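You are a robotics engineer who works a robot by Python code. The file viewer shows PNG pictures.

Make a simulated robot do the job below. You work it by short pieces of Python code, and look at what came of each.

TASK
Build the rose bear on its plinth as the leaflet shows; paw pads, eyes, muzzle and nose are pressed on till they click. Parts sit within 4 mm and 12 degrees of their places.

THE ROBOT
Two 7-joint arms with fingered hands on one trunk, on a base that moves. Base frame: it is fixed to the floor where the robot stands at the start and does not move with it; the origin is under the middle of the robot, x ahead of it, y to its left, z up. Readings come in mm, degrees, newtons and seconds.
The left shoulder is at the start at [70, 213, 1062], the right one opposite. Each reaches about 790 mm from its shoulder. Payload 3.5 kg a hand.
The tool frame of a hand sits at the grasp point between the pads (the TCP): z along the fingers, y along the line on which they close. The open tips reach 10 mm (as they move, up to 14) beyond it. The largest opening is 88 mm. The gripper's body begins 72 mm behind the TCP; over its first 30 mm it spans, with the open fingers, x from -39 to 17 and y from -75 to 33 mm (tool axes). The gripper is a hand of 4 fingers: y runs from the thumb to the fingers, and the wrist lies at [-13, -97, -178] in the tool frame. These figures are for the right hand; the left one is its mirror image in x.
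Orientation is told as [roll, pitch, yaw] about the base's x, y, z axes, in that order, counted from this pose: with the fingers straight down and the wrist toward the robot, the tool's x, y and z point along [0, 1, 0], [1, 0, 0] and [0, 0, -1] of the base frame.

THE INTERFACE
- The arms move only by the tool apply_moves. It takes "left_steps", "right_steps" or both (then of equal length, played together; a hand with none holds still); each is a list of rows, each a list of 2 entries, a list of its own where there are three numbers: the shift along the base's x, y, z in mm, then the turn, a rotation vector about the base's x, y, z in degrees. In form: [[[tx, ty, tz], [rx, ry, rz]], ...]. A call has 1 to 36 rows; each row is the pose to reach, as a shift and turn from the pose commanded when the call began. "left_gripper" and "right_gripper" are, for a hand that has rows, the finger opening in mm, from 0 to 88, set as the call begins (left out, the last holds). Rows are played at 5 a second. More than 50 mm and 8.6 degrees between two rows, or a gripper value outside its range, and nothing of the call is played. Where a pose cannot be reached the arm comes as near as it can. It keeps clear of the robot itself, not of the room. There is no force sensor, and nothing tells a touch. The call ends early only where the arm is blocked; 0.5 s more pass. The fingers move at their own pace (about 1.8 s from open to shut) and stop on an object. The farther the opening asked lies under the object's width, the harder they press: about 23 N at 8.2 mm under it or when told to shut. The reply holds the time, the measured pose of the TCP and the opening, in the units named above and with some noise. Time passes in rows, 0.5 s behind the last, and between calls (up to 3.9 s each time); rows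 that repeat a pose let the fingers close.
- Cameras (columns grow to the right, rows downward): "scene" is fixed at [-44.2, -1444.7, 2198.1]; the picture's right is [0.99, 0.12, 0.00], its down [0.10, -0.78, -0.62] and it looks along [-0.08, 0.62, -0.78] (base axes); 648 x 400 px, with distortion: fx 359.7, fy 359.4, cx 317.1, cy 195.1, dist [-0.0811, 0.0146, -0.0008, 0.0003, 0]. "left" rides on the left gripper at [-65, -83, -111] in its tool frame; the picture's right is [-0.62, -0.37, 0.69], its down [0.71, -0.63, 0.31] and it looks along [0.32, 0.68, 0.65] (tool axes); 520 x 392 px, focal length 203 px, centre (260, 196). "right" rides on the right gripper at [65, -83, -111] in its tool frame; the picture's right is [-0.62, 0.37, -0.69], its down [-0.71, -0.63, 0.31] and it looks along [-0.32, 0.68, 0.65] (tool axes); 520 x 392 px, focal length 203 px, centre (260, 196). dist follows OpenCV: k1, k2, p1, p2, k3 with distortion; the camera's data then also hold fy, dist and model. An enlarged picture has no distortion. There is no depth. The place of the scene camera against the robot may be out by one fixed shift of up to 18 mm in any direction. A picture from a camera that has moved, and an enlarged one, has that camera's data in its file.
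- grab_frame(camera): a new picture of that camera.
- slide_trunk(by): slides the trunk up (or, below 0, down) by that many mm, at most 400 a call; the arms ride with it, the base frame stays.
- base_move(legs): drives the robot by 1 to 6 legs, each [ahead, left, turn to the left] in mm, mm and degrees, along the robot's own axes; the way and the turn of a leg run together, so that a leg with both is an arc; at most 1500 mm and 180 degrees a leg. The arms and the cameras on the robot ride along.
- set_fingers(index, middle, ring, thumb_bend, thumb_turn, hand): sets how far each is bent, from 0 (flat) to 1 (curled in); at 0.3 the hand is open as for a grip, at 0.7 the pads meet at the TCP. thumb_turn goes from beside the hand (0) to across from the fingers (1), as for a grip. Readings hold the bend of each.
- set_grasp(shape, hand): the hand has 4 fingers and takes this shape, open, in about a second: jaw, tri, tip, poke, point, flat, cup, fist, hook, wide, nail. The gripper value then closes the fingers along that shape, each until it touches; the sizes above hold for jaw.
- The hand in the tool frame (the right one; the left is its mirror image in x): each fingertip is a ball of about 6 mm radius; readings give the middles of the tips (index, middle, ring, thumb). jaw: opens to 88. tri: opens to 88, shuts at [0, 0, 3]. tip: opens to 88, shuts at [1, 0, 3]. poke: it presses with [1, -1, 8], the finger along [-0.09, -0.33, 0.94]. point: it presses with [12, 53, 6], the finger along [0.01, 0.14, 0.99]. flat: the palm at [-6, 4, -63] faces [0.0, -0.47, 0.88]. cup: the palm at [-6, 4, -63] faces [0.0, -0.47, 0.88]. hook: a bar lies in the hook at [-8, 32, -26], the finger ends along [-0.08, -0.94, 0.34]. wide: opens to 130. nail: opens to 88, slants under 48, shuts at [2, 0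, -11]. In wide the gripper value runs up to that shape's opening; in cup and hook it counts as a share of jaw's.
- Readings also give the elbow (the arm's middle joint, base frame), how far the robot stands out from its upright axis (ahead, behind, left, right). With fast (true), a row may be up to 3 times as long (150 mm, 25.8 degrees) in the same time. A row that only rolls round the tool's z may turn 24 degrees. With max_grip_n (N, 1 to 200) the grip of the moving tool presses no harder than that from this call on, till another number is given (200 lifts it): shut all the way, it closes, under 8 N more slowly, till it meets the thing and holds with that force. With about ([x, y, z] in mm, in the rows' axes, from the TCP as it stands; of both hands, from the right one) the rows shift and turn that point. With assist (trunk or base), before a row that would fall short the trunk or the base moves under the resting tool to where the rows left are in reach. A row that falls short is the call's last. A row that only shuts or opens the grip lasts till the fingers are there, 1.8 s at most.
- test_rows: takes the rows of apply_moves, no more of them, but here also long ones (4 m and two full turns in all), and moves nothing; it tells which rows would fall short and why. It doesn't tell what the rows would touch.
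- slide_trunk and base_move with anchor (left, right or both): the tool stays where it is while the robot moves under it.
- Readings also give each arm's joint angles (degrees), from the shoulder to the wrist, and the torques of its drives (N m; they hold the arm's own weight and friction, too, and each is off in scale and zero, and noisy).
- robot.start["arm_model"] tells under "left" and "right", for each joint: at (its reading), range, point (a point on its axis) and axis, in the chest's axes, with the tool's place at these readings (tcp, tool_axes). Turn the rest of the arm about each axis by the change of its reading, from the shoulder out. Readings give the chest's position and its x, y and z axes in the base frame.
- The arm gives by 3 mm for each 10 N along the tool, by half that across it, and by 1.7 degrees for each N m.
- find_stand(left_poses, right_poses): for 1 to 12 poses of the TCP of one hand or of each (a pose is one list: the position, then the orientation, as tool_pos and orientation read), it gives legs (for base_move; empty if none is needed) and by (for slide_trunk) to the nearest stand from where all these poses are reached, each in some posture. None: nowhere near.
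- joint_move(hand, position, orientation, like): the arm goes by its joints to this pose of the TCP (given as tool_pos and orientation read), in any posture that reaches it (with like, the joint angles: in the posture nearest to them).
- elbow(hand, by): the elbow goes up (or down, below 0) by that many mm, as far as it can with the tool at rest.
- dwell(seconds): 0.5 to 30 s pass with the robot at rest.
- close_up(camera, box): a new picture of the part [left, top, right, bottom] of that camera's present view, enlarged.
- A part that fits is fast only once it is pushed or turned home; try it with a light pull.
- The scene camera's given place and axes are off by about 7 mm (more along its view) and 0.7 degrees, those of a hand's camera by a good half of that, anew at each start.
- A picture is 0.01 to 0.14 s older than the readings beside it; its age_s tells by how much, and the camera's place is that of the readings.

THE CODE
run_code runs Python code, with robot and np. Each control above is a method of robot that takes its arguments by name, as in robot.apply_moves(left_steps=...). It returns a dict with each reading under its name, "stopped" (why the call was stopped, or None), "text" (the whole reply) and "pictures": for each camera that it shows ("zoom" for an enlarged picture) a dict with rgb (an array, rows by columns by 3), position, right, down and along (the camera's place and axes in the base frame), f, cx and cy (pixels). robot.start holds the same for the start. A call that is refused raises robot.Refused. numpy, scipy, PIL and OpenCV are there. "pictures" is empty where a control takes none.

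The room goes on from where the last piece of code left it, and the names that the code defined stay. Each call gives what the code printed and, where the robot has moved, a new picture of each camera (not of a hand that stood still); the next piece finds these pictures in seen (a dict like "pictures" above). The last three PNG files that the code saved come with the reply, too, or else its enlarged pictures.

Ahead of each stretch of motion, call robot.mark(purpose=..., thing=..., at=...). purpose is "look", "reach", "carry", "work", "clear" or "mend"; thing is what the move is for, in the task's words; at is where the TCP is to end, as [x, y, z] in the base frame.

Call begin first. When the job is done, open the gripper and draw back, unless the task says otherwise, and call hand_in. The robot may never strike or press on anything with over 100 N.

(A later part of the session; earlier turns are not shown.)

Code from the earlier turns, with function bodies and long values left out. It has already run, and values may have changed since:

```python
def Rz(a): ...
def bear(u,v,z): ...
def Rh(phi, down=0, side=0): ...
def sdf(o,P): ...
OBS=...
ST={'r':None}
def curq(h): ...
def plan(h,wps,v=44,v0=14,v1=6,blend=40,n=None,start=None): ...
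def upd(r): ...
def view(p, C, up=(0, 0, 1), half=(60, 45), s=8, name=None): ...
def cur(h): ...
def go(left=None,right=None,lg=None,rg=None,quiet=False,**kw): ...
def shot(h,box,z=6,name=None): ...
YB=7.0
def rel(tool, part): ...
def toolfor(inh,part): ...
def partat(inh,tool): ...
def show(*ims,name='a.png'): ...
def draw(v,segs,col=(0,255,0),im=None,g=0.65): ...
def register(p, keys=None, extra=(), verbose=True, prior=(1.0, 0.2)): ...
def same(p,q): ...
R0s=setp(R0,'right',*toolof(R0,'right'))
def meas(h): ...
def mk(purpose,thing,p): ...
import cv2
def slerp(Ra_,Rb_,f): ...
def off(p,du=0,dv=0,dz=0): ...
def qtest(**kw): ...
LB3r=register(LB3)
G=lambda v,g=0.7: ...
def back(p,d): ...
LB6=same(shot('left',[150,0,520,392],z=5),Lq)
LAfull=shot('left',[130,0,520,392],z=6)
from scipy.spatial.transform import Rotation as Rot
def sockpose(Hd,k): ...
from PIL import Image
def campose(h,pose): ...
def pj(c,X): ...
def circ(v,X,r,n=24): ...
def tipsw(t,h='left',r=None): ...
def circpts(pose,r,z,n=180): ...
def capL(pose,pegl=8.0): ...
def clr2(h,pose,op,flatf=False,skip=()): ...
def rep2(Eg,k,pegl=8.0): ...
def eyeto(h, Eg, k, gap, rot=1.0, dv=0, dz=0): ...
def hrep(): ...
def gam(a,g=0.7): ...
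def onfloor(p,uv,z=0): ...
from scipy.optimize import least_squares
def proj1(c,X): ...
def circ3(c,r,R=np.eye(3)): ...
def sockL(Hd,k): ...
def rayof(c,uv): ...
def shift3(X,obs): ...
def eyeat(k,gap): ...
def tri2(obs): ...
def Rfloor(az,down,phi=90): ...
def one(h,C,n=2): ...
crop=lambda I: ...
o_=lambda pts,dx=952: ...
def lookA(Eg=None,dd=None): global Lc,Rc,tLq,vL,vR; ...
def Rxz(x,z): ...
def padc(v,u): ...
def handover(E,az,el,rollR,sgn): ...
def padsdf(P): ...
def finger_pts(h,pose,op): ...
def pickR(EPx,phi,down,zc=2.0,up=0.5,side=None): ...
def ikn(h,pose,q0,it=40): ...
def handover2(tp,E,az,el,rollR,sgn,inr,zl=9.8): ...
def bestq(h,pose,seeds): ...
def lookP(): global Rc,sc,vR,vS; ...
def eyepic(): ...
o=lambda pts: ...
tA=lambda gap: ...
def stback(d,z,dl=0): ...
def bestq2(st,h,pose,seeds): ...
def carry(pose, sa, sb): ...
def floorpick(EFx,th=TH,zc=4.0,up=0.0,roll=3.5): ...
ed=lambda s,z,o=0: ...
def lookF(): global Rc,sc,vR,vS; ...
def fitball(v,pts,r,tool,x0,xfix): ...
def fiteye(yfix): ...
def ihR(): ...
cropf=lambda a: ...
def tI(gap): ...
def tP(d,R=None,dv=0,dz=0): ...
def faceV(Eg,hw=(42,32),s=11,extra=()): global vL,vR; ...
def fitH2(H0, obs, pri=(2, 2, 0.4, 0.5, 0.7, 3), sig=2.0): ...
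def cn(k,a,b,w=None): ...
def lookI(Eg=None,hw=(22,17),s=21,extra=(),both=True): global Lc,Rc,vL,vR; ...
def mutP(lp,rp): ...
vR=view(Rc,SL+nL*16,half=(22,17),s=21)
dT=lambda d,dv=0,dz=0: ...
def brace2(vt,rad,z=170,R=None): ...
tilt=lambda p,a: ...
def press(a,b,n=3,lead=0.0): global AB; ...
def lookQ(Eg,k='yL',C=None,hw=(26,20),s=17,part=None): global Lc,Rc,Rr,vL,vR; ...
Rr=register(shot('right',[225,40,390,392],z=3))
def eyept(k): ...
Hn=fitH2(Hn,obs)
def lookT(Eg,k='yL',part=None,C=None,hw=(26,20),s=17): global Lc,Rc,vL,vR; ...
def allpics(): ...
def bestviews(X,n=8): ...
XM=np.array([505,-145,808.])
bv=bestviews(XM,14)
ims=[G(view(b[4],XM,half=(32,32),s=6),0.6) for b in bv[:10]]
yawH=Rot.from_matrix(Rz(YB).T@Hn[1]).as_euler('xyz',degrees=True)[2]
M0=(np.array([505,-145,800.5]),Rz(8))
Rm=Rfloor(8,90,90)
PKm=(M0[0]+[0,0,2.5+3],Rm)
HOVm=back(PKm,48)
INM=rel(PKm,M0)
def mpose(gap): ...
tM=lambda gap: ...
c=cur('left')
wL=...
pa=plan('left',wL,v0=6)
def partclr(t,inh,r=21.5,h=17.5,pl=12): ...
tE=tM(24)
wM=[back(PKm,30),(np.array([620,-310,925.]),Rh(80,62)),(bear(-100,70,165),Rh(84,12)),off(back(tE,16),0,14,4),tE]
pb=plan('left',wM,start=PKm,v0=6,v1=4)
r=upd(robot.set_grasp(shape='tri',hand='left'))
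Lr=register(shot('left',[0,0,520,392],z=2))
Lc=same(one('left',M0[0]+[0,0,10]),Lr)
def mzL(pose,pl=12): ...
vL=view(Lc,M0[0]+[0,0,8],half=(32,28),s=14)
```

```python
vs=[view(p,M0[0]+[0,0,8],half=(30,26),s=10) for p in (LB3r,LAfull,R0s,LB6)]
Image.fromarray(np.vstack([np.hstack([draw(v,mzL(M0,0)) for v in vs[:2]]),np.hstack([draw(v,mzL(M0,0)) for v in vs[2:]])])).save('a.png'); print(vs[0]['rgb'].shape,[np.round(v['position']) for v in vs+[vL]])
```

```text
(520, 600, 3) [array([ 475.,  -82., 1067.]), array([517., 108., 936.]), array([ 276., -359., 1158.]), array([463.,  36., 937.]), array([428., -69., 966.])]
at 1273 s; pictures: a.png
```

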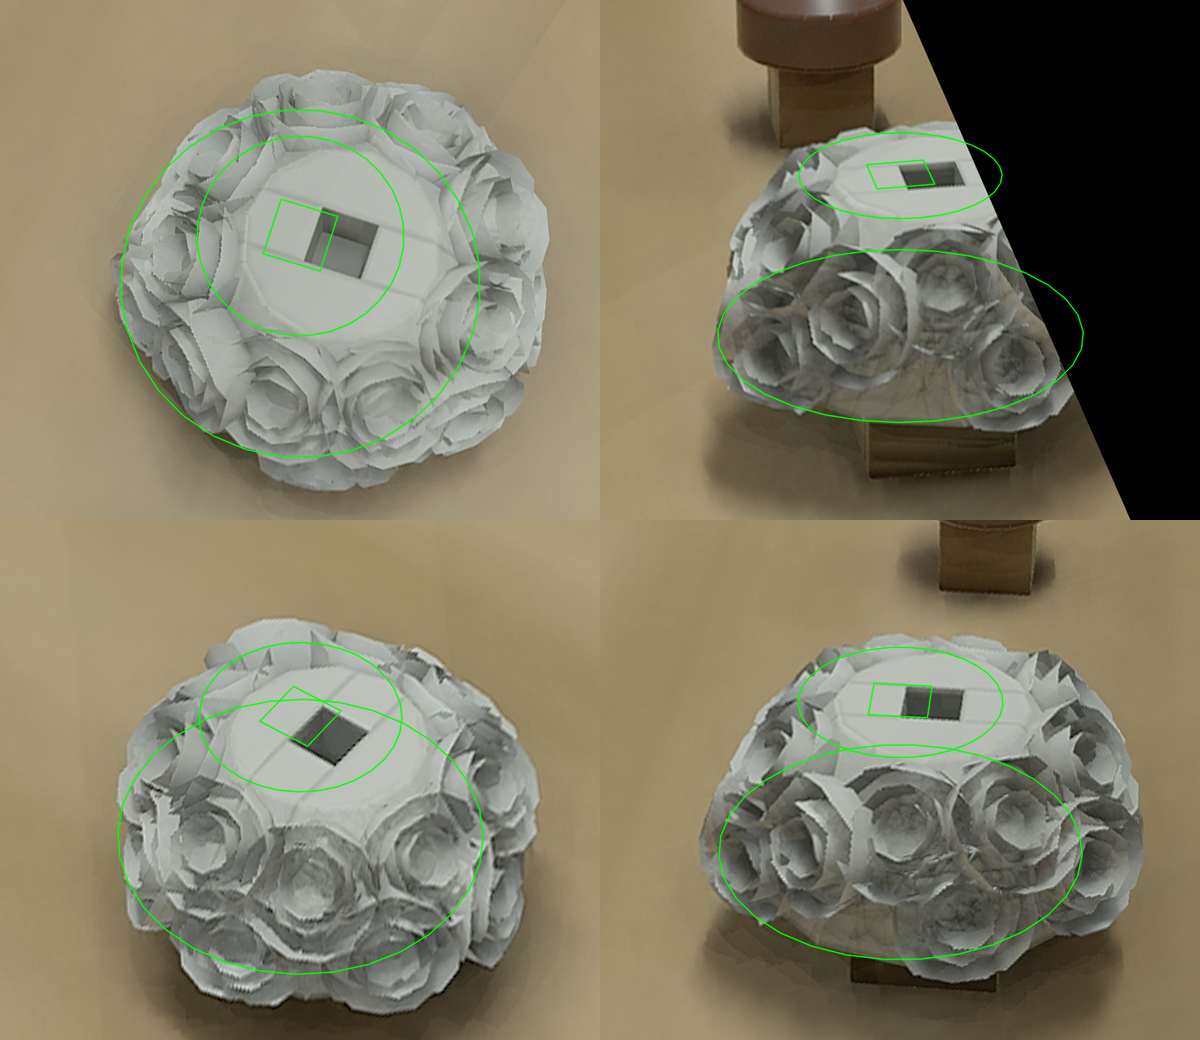

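```python
print(tri2([(vs[0],(341,243)),(vs[1],(331,175)),(vs[3],(333,184)),(vL,(461.5,360.5))]))
print(tri2([(vs[0],(341,243)),(vs[1],(331,175)),(vs[3],(333,184))]))
print(tri2([(vs[1],(331,175)),(vs[3],(333,184)),(vL,(461.5,360.5))]))
for z in (816,817,818):
    c4=np.array([onfloor(vL,uv,z) for uv in ((455,313),(520,353),(469,409),(402,366))]); e=c4[0]-c4[1]+c4[3]-c4[2]; e2=c4[1]-c4[2]+c4[0]-c4[3]
    print(z,np.round(c4.mean(0),2),np.round([np.linalg.norm(e)/2,np.linalg.norm(e2)/2],2),np.round(np.degrees([np.arctan2(e[1],e[0]),np.arctan2(e2[1],e2[0])]),1))
# holder foot in the low view
print([np.round(onfloor(vs[1],uv,788.5),1) for uv in ((270,477),(414,465))],[np.round(onfloor(vs[3],uv,788.5),1) for uv in ((251,464),(398,471))])
```

```text
(array([ 501.65, -144.69,  817.84]), [1.39, 0.32, 0.3, 1.58])
(array([ 501.65, -146.12,  817.26]), [0.51, 0.22, 0.29])
(array([ 501.55, -142.85,  818.87]), [0.53, 0.51, 0.49])
816 [ 502.58 -143.91  816.  ] [5.7  5.81] [  7.6 -82.8]
817 [ 502.09 -143.4   817.  ] [5.66 5.77] [  7.6 -82.8]
818 [ 501.59 -142.9   818.  ] [5.63 5.73] [  7.6 -82.8]
[array([ 508.4, -136.4,  788.5]), array([ 493.8, -138.1,  788.5])] [array([ 508.1, -136.4,  788.5]), array([ 493.3, -138.6,  788.5])]
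at 1273 s; pictures: none, as the robot has not moved
```

```python
M0=(np.array([501.7,-143.0,800.0]),Rz(7.4)); Rm=Rfloor(7.4,90,90)
dL_=Lr['tool'][0]-Lr['fused'][0]
PKm=(M0[0]+[0,0,2.3+3.7]-Rm[:,1]*0.7-dL_,Rm)
r=go(left=plan('left',[back(PKm,22),PKm],v=14,v0=8,v1=3),lg=50)
def lookM(Mg,pl=0):
    global Lc,vL
    Lc=one('left',Mg[0]+Mg[1][:,2]*8); Lc['position']=Lc['position']+dL_; Lc['tool']=(Lc['tool'][0]+dL_,Lc['tool'][1])
    vL=view(Lc,Mg[0]+Mg[1][:,2]*8,half=(40,32),s=11.5); tl=tipsw(Lc['tool'],'left')
    show(G(vL),draw(vL,mzL(Mg,pl)+circ(vL,tl[0],5.7)+circ(vL,tl[1],5.7)+circ(vL,tl[3],7.2))); print(np.round(rel(Lc['tool'],Mg)[0],2),ST['r']['left_fingertips'])
lookM(M0)
```

```text
t 1274.7 left [ 501.86 -142.79  805.5 ] [0.0, 0.0, -83.4] err [-0.12 -0.64 -0.62] [-0.    0.    0.21] open 51.0 q [106, 107, 59, 100, 60, -26, -153] chest 1142.0
[0.4  0.67 5.61] [[-7.0, 29.8, 3.2], [8.3, 29.7, 2.9], [21.4, -6.7, -45.9], [-0.2, -32.0, 2.5]]
at 1275 s; pictures: scene, left, a.png
```

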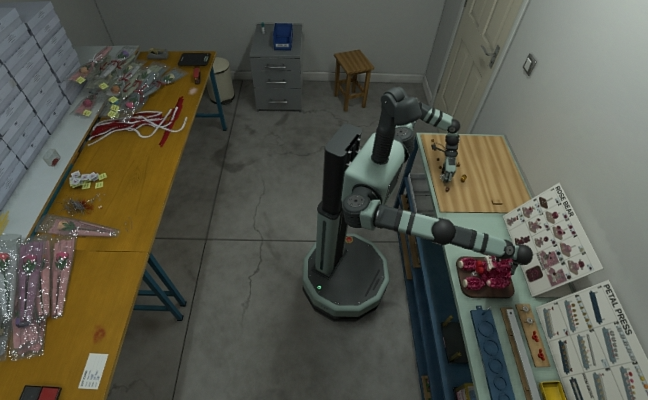

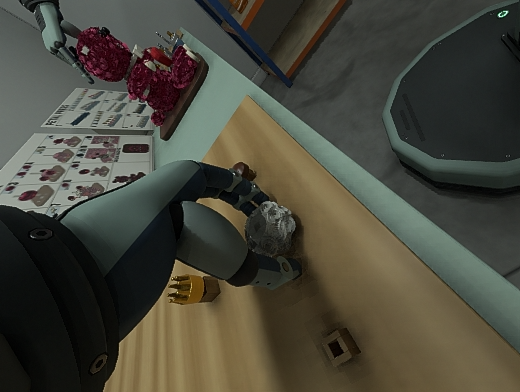

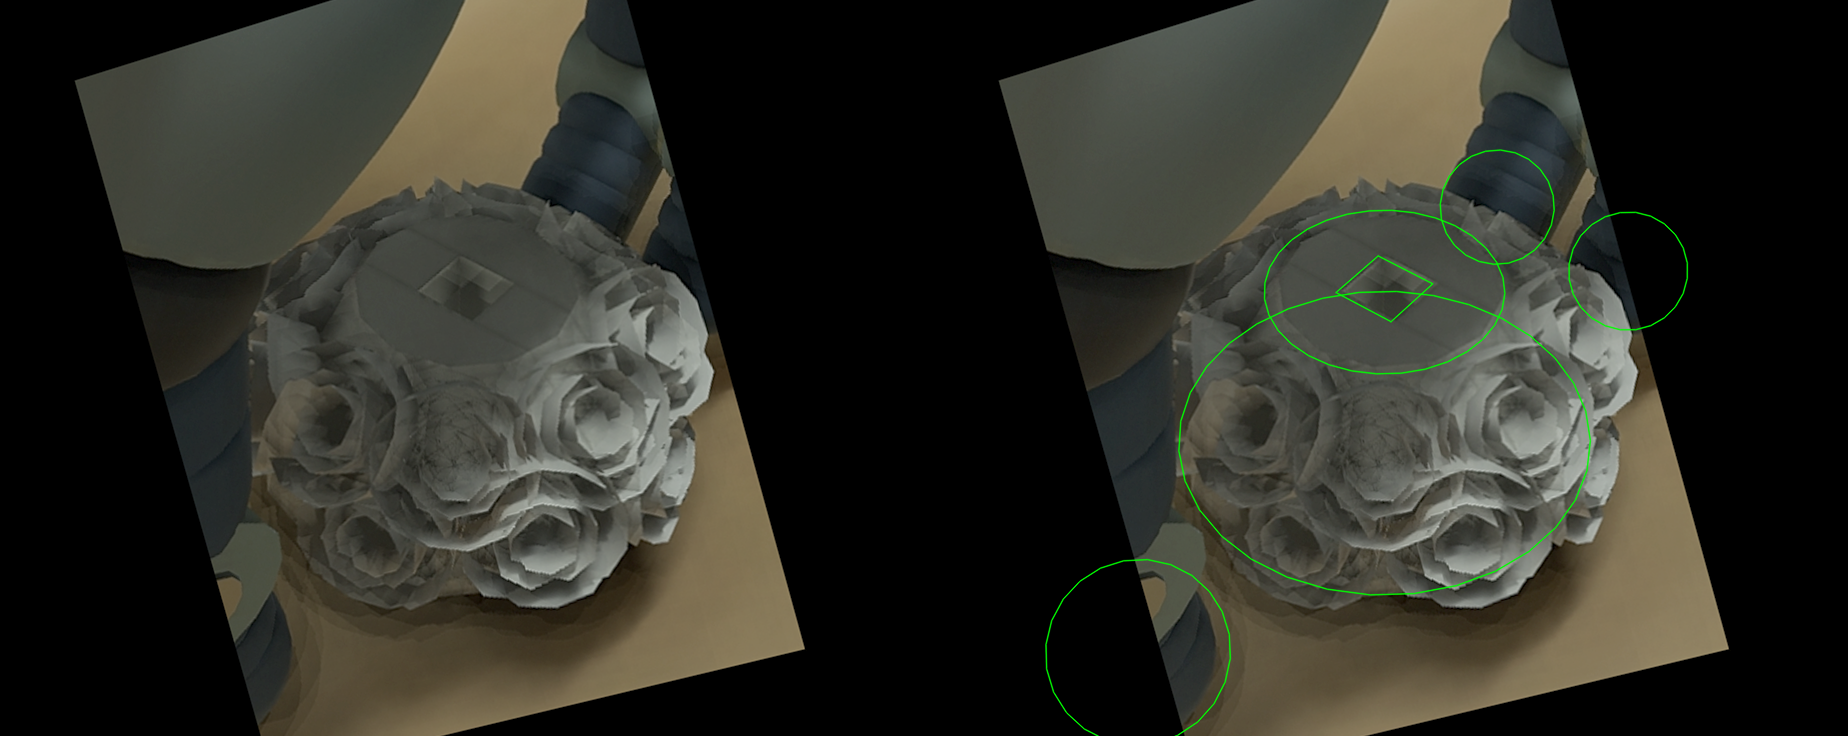

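```python
r=go(left=[cur('left')],lg=0,max_grip_n=18)
lookM(M0)
```

```text
t 1276.2 left [ 504.15 -141.95  806.4 ] [0.0, -0.1, -83.4] err [2.17 0.2  0.28] [-0.1  -0.01  0.21] open 33.2 q [106, 107, 59, 100, 60, -26, -153] chest 1142.0
[-0.73  0.22  5.95] [[-7.8, 23.3, 3.6], [7.1, 22.5, 3.0], [20.9, -4.9, -49.8], [0.3, -24.4, 1.6]]
at 1276 s; pictures: scene, left, a.png
```

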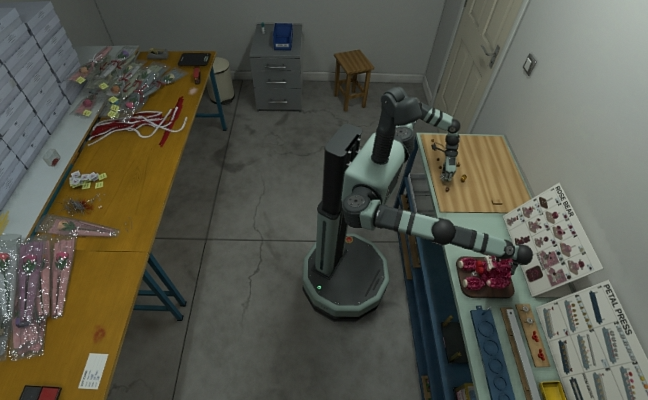

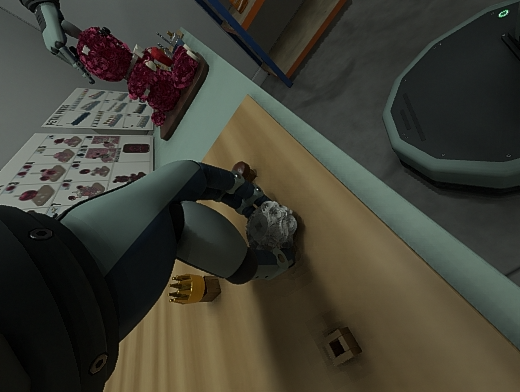

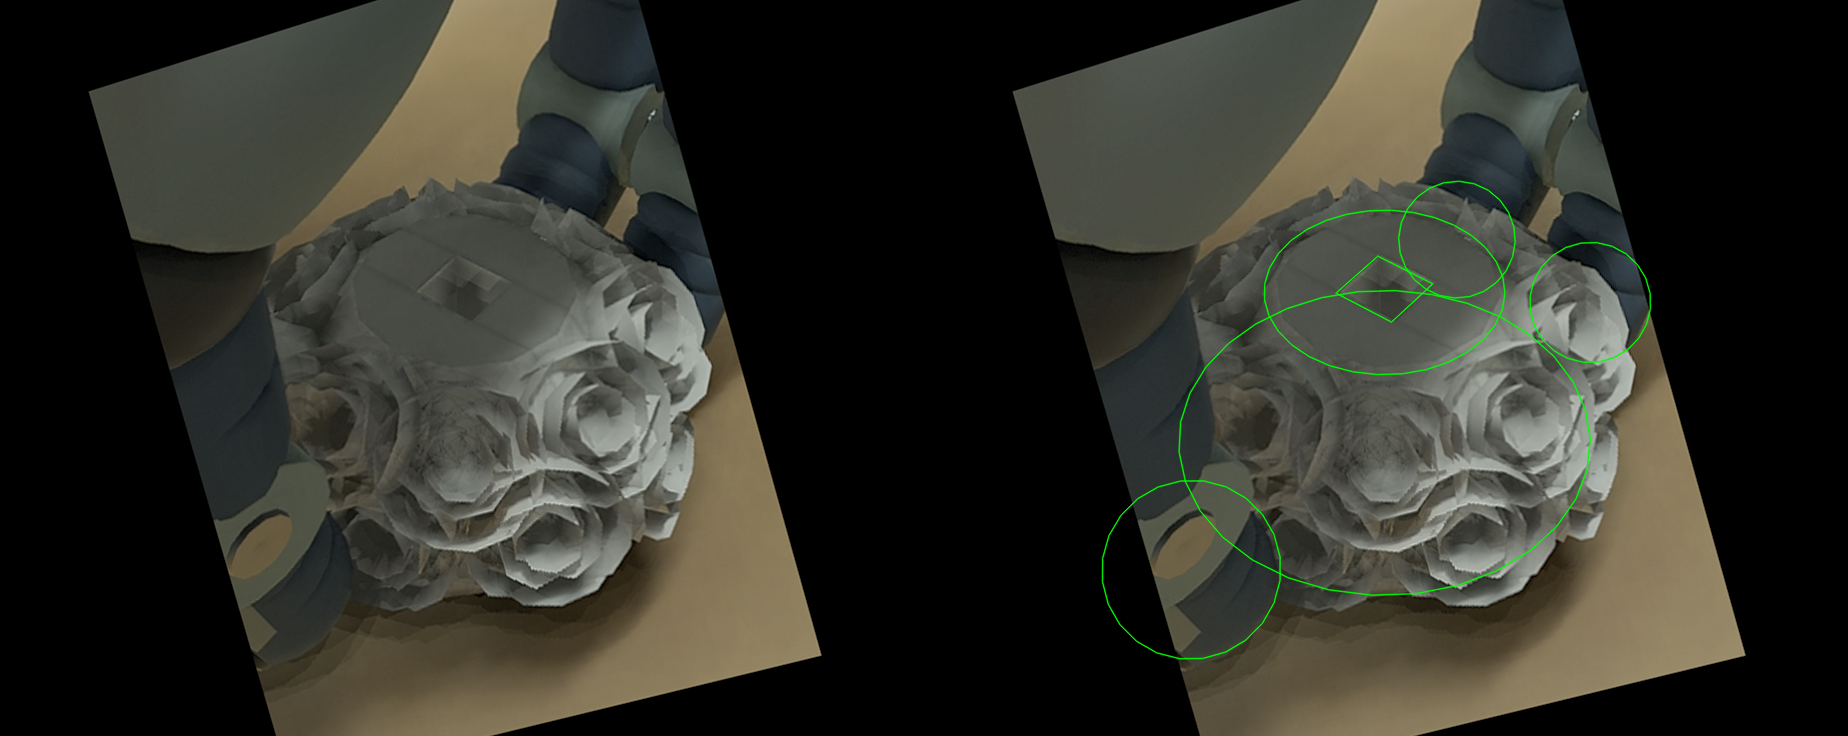

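```python
INM=rel(Lc['tool'],M0); c=cur('left'); c=(c[0]+[1,0,0],c[1])
mk('carry','muzzle',tM(0)[0])
r=go(left=plan('left',[back(c,26)],v=8,v0=4,v1=8))
lookM(partat(INM,(meas('left')[0]+dL_,meas('left')[1])),12)
Mg=partat(INM,Lc['tool']); vL=view(Lc,Mg[0]+Mg[1][:,2]*8,half=(32,28),s=14); show(G(vL),draw(vL,mzL(Mg,12)))
```

```text
t 1278.2 left [ 503.78 -143.35  831.  ] [0.0, 0.0, -83.4] err [ 0.79 -1.2  -1.12] [-0.    0.    0.21] open 31.7 q [107, 108, 65, 102, 66, -26, -152] chest 1142.0
[0.   0.44 6.08] [[-7.8, 23.3, 3.6], [8.8, 21.9, 3.0], [21.5, -2.9, -54.6], [-0.9, -25.2, 3.4]]
at 1278 s; pictures: scene, left, a.png
```

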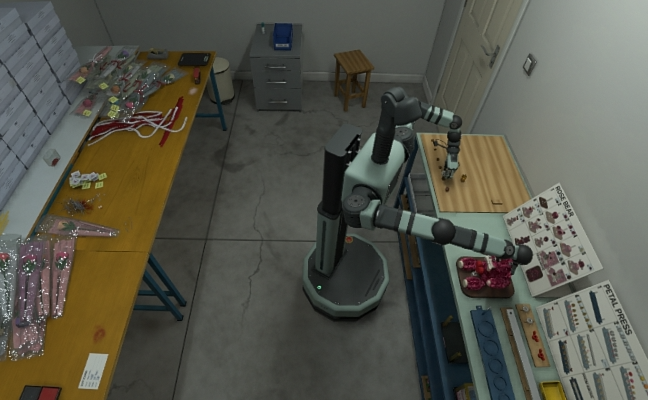

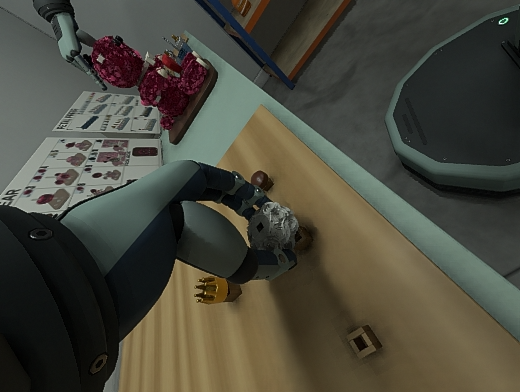

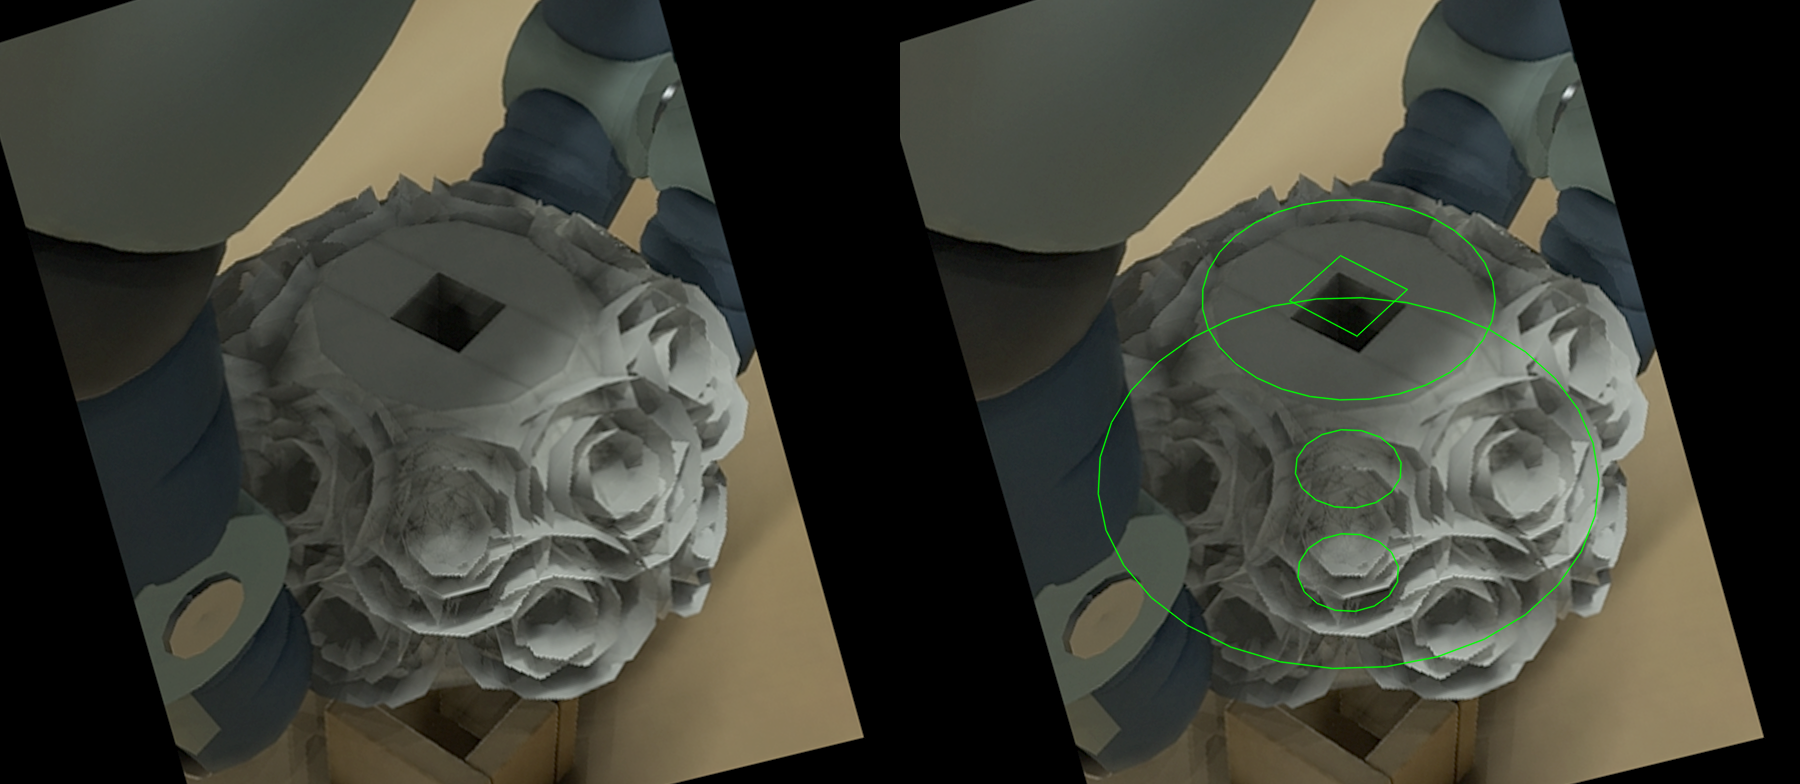

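```python
def ihL(): 
    c=campose('left',(np.zeros(3),np.eye(3))); u,v_,_=pj(c,np.array([0,0,-4.]))
    return robot.close_up(camera='left',box=[int(u-43),int(v_-32),int(u+43),int(v_+33)])['pictures']['zoom']['rgb']
def moved(a,b,box=(150,110,370,290)):
    f=lambda x: cv2.cvtColor(x[box[1]:box[3],box[0]:box[2]],cv2.COLOR_RGB2GRAY).astype(np.float32)
    g=lambda x: (lambda y:y-cv2.GaussianBlur(y,(0,0),5))(np.log(f(x)+8))
    (dx,dy),q=cv2.phaseCorrelate(g(a),g(b)); return round(dx/8.5,2),round(dy/8.5,2),round(q,2)
K0=ihL(); r=upd(robot.dwell(seconds=1)); K1=ihL(); mv=moved(K0,K1); print(mv)
dm=shift3(Mg[0],[(vL,(-1,16))]); INM=rel(Lc['tool'],(Mg[0]+dm,Mg[1])); print(np.round(INM[0],2))
if np.hypot(*mv[:2])<0.15:
    tE=tM(25); tE=(tE[0]-np.array([-0.46,0.29,-1.12]),tE[1]); c=cur('left')
    wM=[back(c,12),(np.array([620,-310,925.]),Rh(80,62)),(bear(-105,70,168),Rh(84,12)),off(back(tE,18),0,14,6),off(back(tE,6),0,1,1),tE]
    pb=plan('left',wM,v0=10,v1=4); print(len(pb),min(partclr(p,INM) for p in pb))
    ok,tx=qtest(left=pb); print(ok,tx)
    if ok:
        r=go(left=pb); K2=ihL(); print(moved(K1,K2),ST['r']['left_fingertips']); show(gam(K1),gam(K2),name='b.png')
```

```text
(0.06, -0.0, 0.99)
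[-1.17 -0.49  6.76]
19 (8.3, 'bow')
True test: every row is in reach
t 1284.0 left [ 577.28 -688.55  947.2 ] [90.1, -0.7, -89.5] err [-2.16 -0.48  1.32] [-0.16 -0.04  0.16] open 31.7 q [102, -3, 34, 102, -24, 87, -147] chest 1142.9
(0.48, 0.35, 0.48) [[-7.4, 22.3, 3.9], [8.3, 20.9, 3.2], [21.5, -2.9, -54.6], [-0.4, -24.7, 2.3]]
at 1284 s; pictures: scene, left, b.png
```

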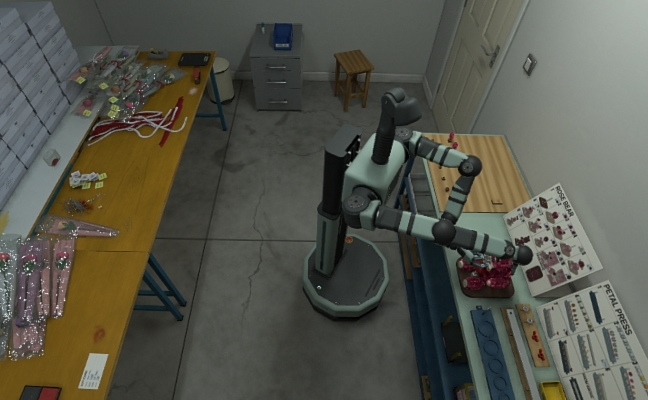

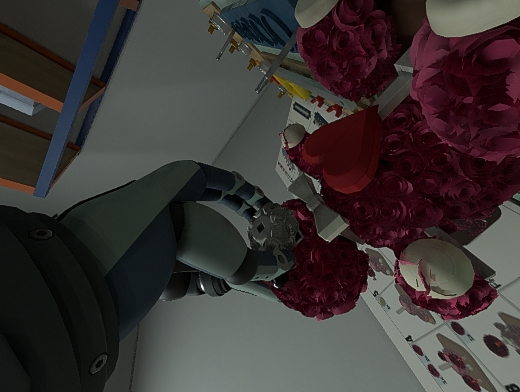

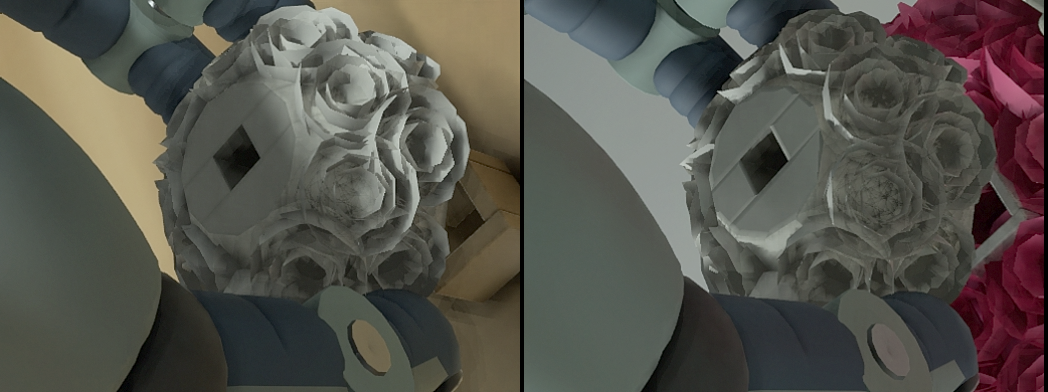

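```python
Sm,nm=sockpose(Hn,'m')
Lr=register(shot('left',[350,262,520,392],z=3)); dL_=Lr['tool'][0]-Lr['fused'][0]
Lc=same(shot('left',[240,190,326,255],z=6),Lr); Rc=same(shot('right',[95,115,181,215],z=6),Rr)
Mg=partat(INM,Lc['tool']); rep2(Mg,'m',12)
def viewM(Mg,pl=12,d=18,hw=(38,29),s=12):
    global vL,vR
    C=Sm+nm*d; vL=view(Lc,C,half=hw,s=s); vR=view(Rc,C,up=tuple(Hn[1][:,1]),half=hw,s=s); seg=mzL(Mg,pl)+sockL(Hn,'m')+capL(eyeat('yR',0.85))
    Image.fromarray(np.vstack([np.hstack([G(vL,0.55),G(vR,0.6)]),np.hstack([draw(vL,seg,g=0.55),draw(vR,seg,g=0.6)])])).save('a.png'); print(vL['rgb'].shape)
viewM(Mg)
```

```text
reg left 29 d [-0.27  0.24 -1.2   0.11  0.05  0.  ] rms 0.08 true-cmd [-2.14  0.7  -0.82] [-0.05  0.03  0.11]
underside [-26.67   0.46   0.3 ] peg tip [-14.67   0.48   0.29] tilt (v,z) deg [ 0.1 -0. ]
(696, 912, 3)
at 1284 s; pictures: a.png
```

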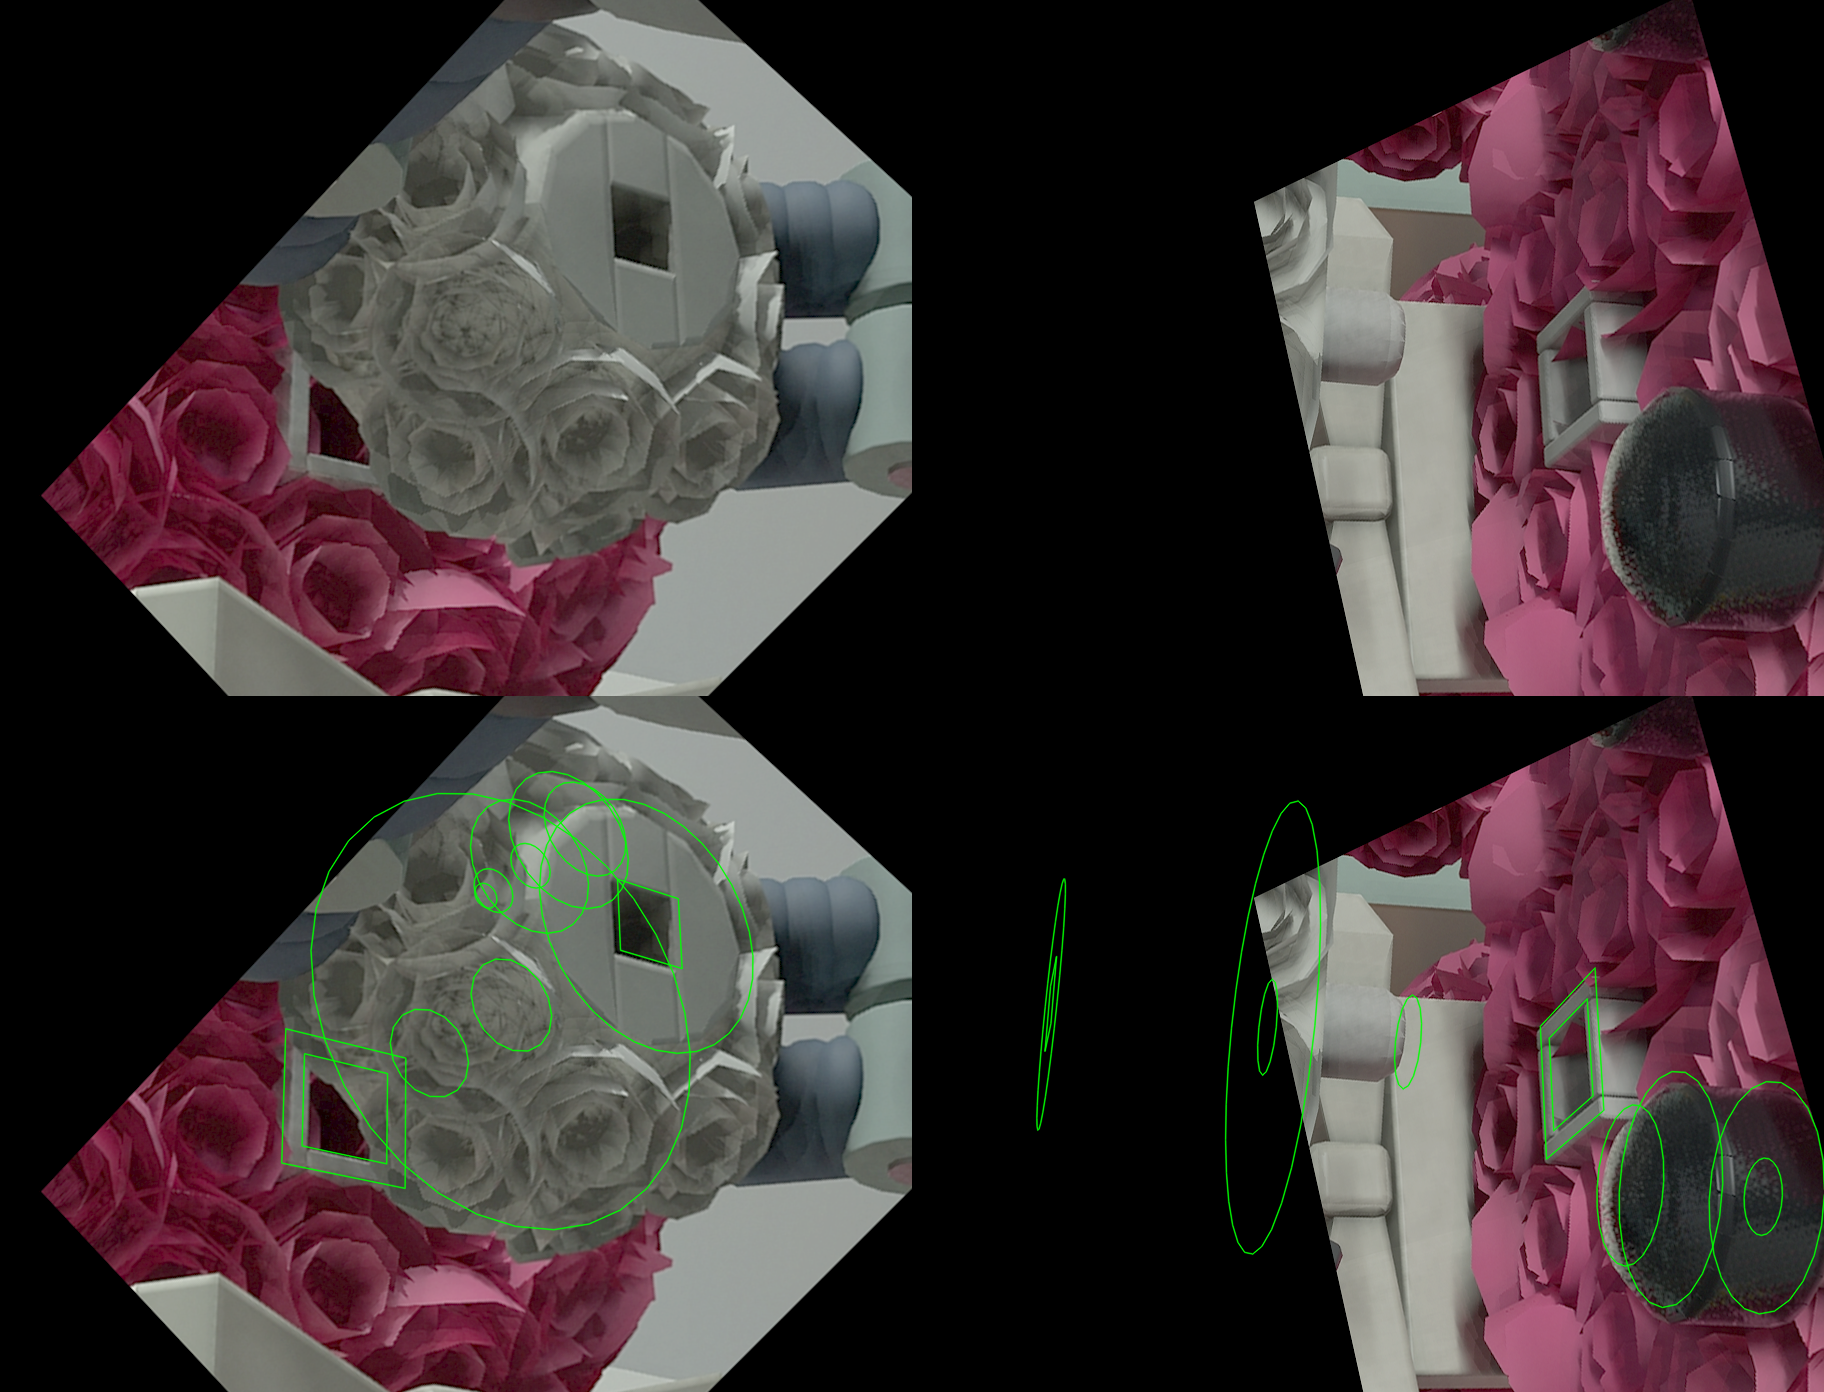

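```python
Rr=register(shot('right',[225,40,390,392],z=3))
Rc=same(shot('right',[50,100,205,215],z=6),Rr)
viewM(Mg,11,d=20,hw=(38,29),s=12)
```

```text
reg right 269 d [-0.85  0.16 -0.68  0.07  0.02  0.04] rms 0.05 true-cmd [-2.41  0.46 -0.28] [0.05 0.12 0.14]
(696, 912, 3)
at 1284 s; pictures: a.png
```

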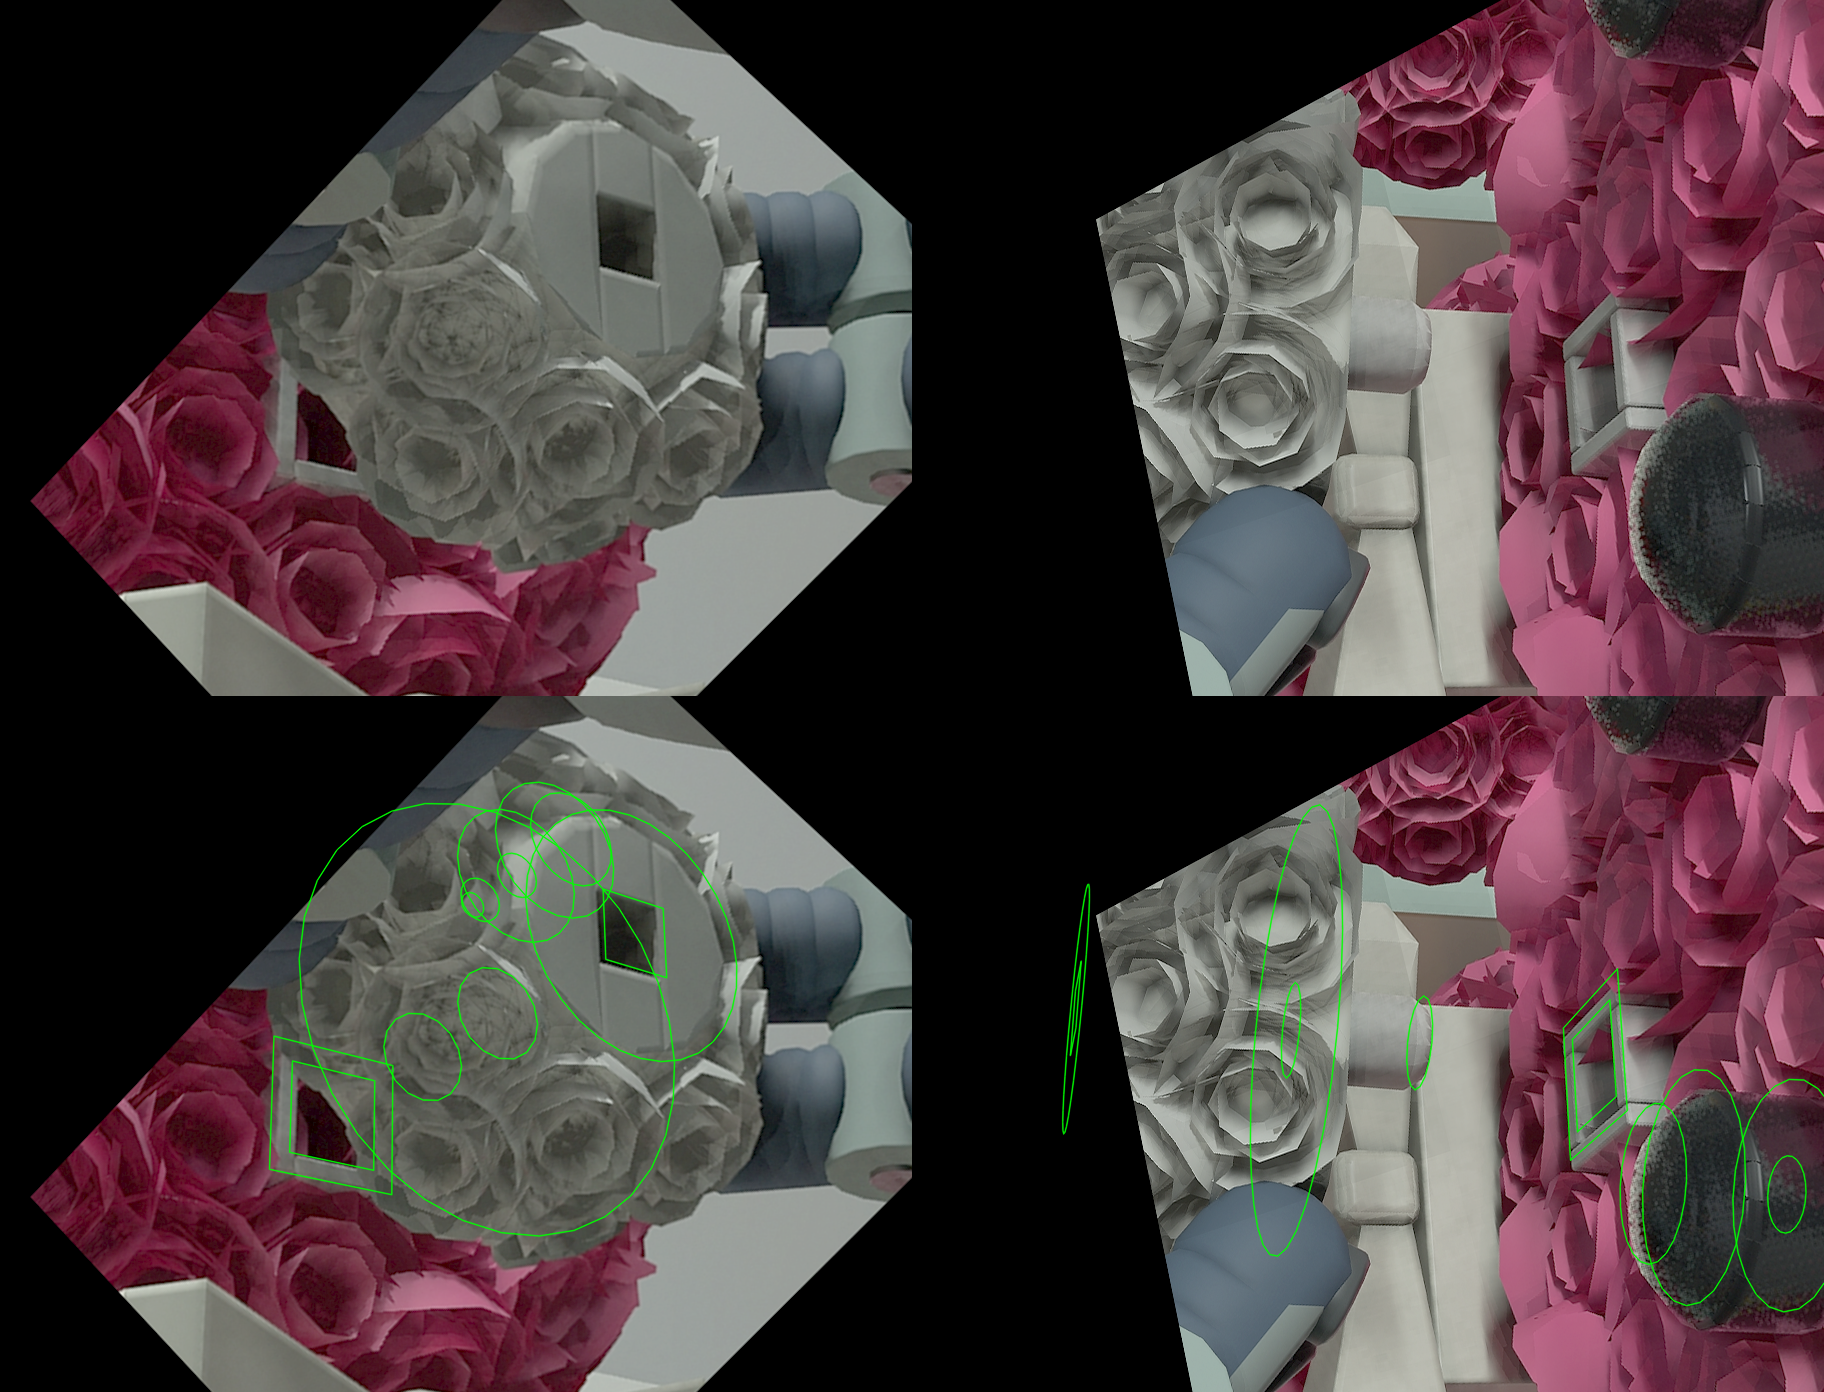

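```python
obs=[(vR,cn('m',1,1),(704,293)),(vR,cn('m',-1,1),(714,428)),(vR,cn('m',1,-1),(652,343)),(vR,cn('m',-1,-1),(660,473)),
     (vL,cn('m',1,-1,4.4),(297,459)),(vR,eyept('yR'),proj1(vR,eyept('yR'))+(10,22))]
Hn=fitH2(Hn,obs,pri=(1,1,0.3,0.3,0.5,3)); hrep(); Sm,nm=sockpose(Hn,'m')
def fitpart(g,pts,sils,pri=(2,2,2,4,4,3),sig=1.5):
    def pose(x): return g[0]+x[:3],g[1]@Rot.from_rotvec(np.radians(x[3:6])).as_matrix()
    def res(x):
        c,R=pose(x); out=[]
        for v,l,uv in pts: out+=list((proj1(v,c+R@np.array(l,float))-uv)/sig)
        for v,r,ps in sils:
            for o in ps:
                m=np.cross(rayof(v,o),R[:,2]); m/=np.linalg.norm(m); out.append((abs((v['position']-c)@m)-r)/0.12)
        return np.r_[out,x/np.array(pri)]
    s=least_squares(res,np.zeros(6)+0.01,loss='soft_l1'); print(np.round(s.x,2),np.round(s.fun[:-6],1)); return pose(s.x)
h_=2.87
pts=[(vL,(h_,h_,17.8),(597,193)),(vL,(h_,-h_,17.8),(655,212)),(vL,(-h_,-h_,17.8),(659,282)),(vL,(-h_,h_,17.8),(599,265))]
sils=[(vR,3.95,[(443,297),(490,300),(440,389),(490,392)])]
Mg2=fitpart(Mg,pts,sils); rep2(Mg2,'m',11); print('roll',np.round(np.degrees((Hn[1].T@Mg2[1][:,0])[1]),1))
viewM(Mg2,11,d=20)
```

```text
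[ 0.11 -0.07 -0.15  0.2  -0.03  1.41] [ 0 -8  4  0 -2 -1  1  3  2  1 -1  0]
head [ -2.79  -0.79 119.03] [-0.16 -0.07 -2.39]
[ 1.41 -0.28  0.39 -0.15  0.18  0.44] [-0.8  0.7  0.4  0.5  0.5 -0.3  0.  -0.7 -2.1 -0.7 -0.4 -1.6]
underside [-25.34   1.83   0.86] peg tip [-14.34   1.55   0.82] tilt (v,z) deg [-1.5 -0.2]
roll 0.7
(696, 912, 3)
at 1284 s; pictures: a.png
```

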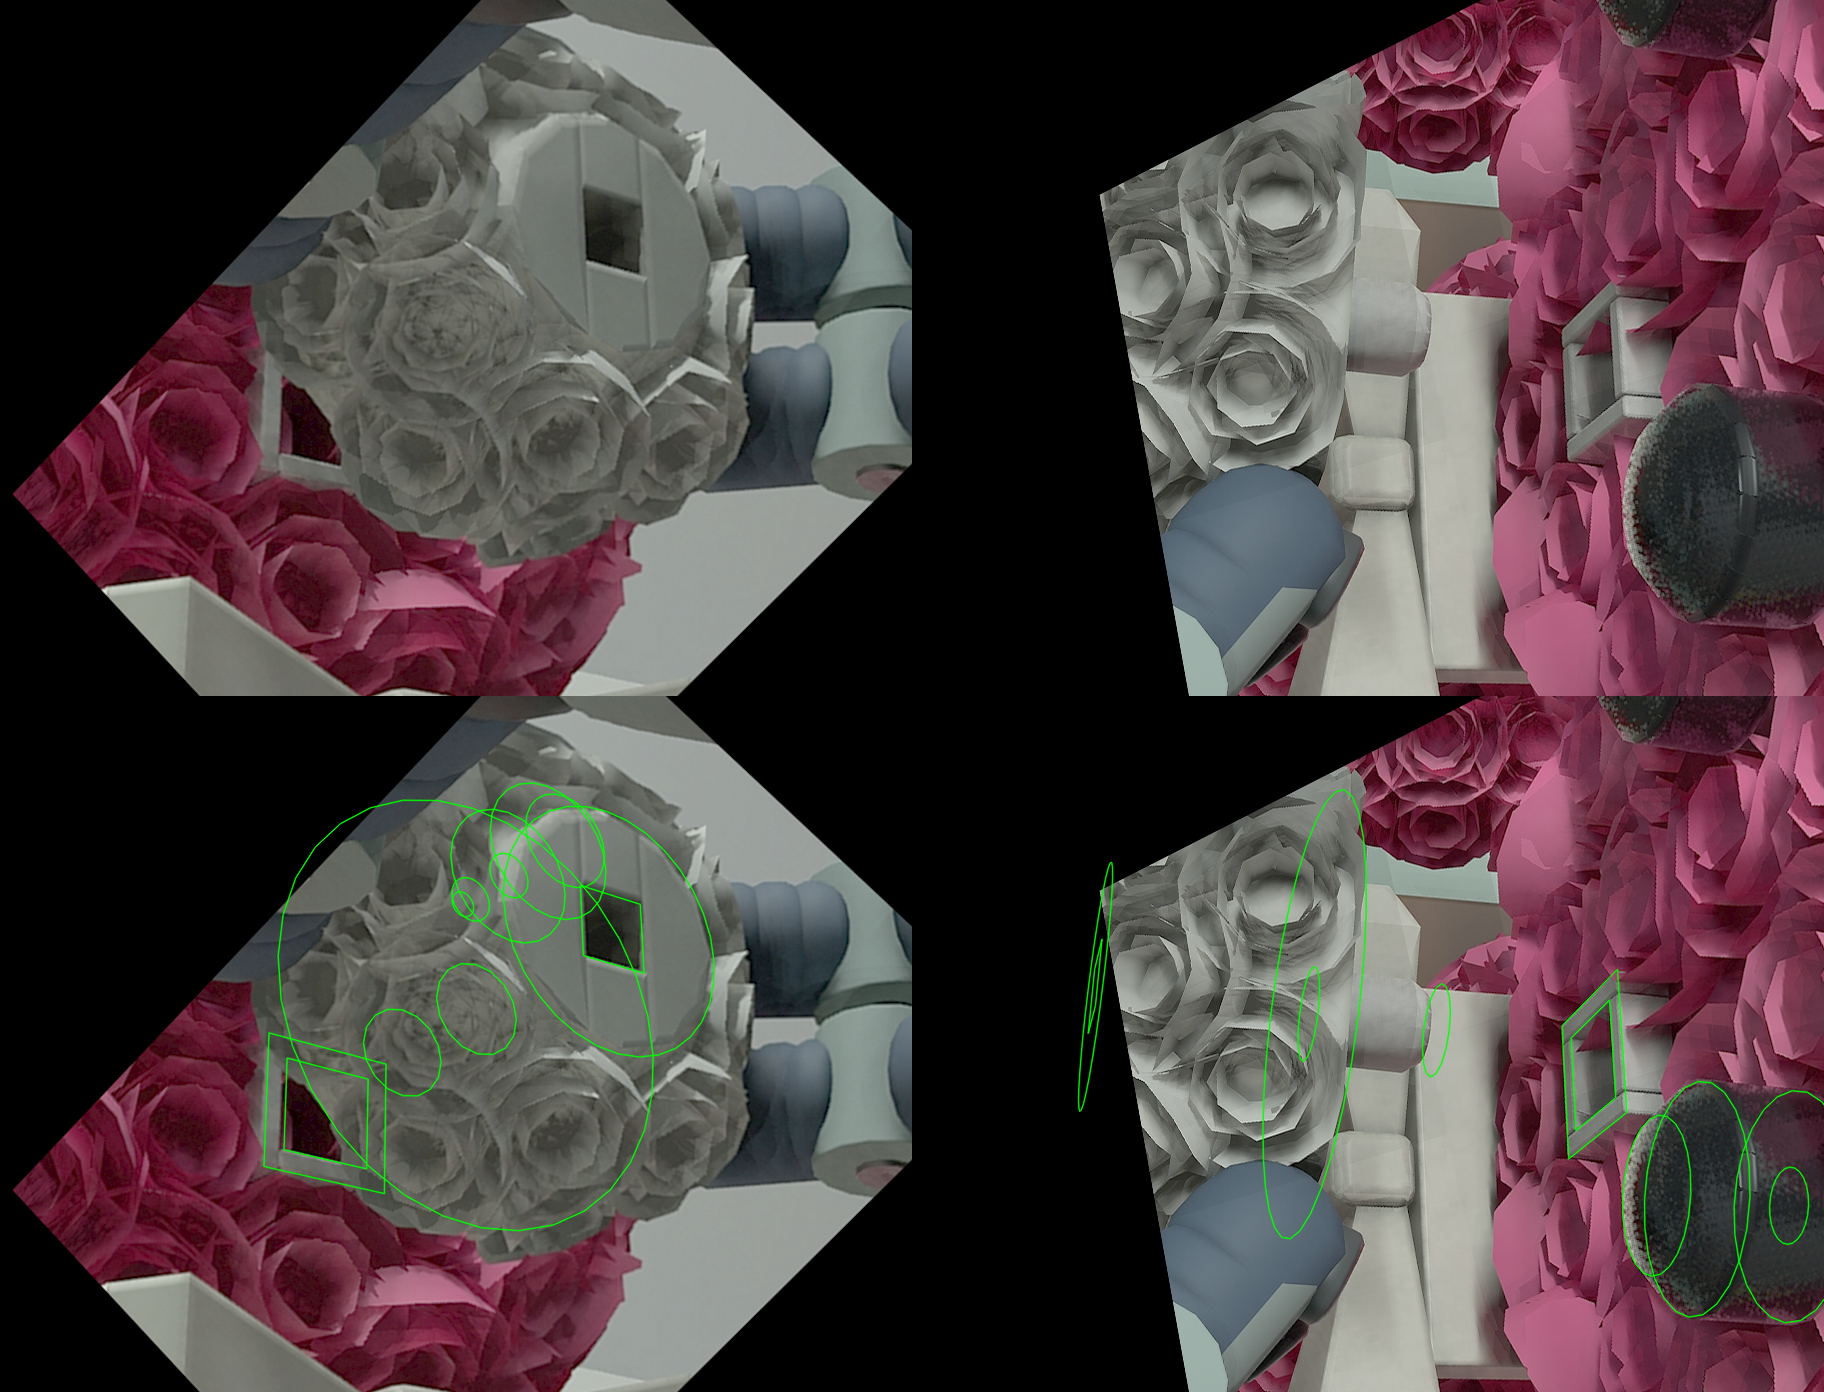

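```python
Mg=(Mg2[0]+nm*0.3,Mg2[1]); INM=rel(Lc['tool'],Mg); PLM=9.8
t=eyeto('left',Mg,'m',12.3)
r=go(left=plan('left',[t],v=6,v0=5,v1=2.5))
def lookM2(Mg=None,d=10):
    global Lc,Rc
    Lc=shot('left',[240,190,326,280],z=6); Lc['position']=Lc['position']+dL_; Lc['tool']=(Lc['tool'][0]+dL_,Lc['tool'][1])
    Rc=same(shot('right',[90,100,205,215],z=6),Rr)
    if Mg is None: Mg=partat(INM,Lc['tool'])
    rep2(Mg,'m',PLM); viewM(Mg,PLM,d=d); return Mg
Mg=lookM2()
```

```text
t 1285.0 left [ 592.59 -689.18  942.7 ] [90.5, -0.5, -88.5] err [-0.29  0.18 -2.31] [ 0.04 -0.2  -0.29] open 31.7 q [101, -2, 35, 99, -23, 85, -147] chest 1142.9
underside [-10.57  -0.06  -1.65] peg tip [-0.77 -0.13 -1.61] tilt (v,z) deg [-0.4  0.3]
(696, 912, 3)
at 1285 s; pictures: scene, left, a.png
```

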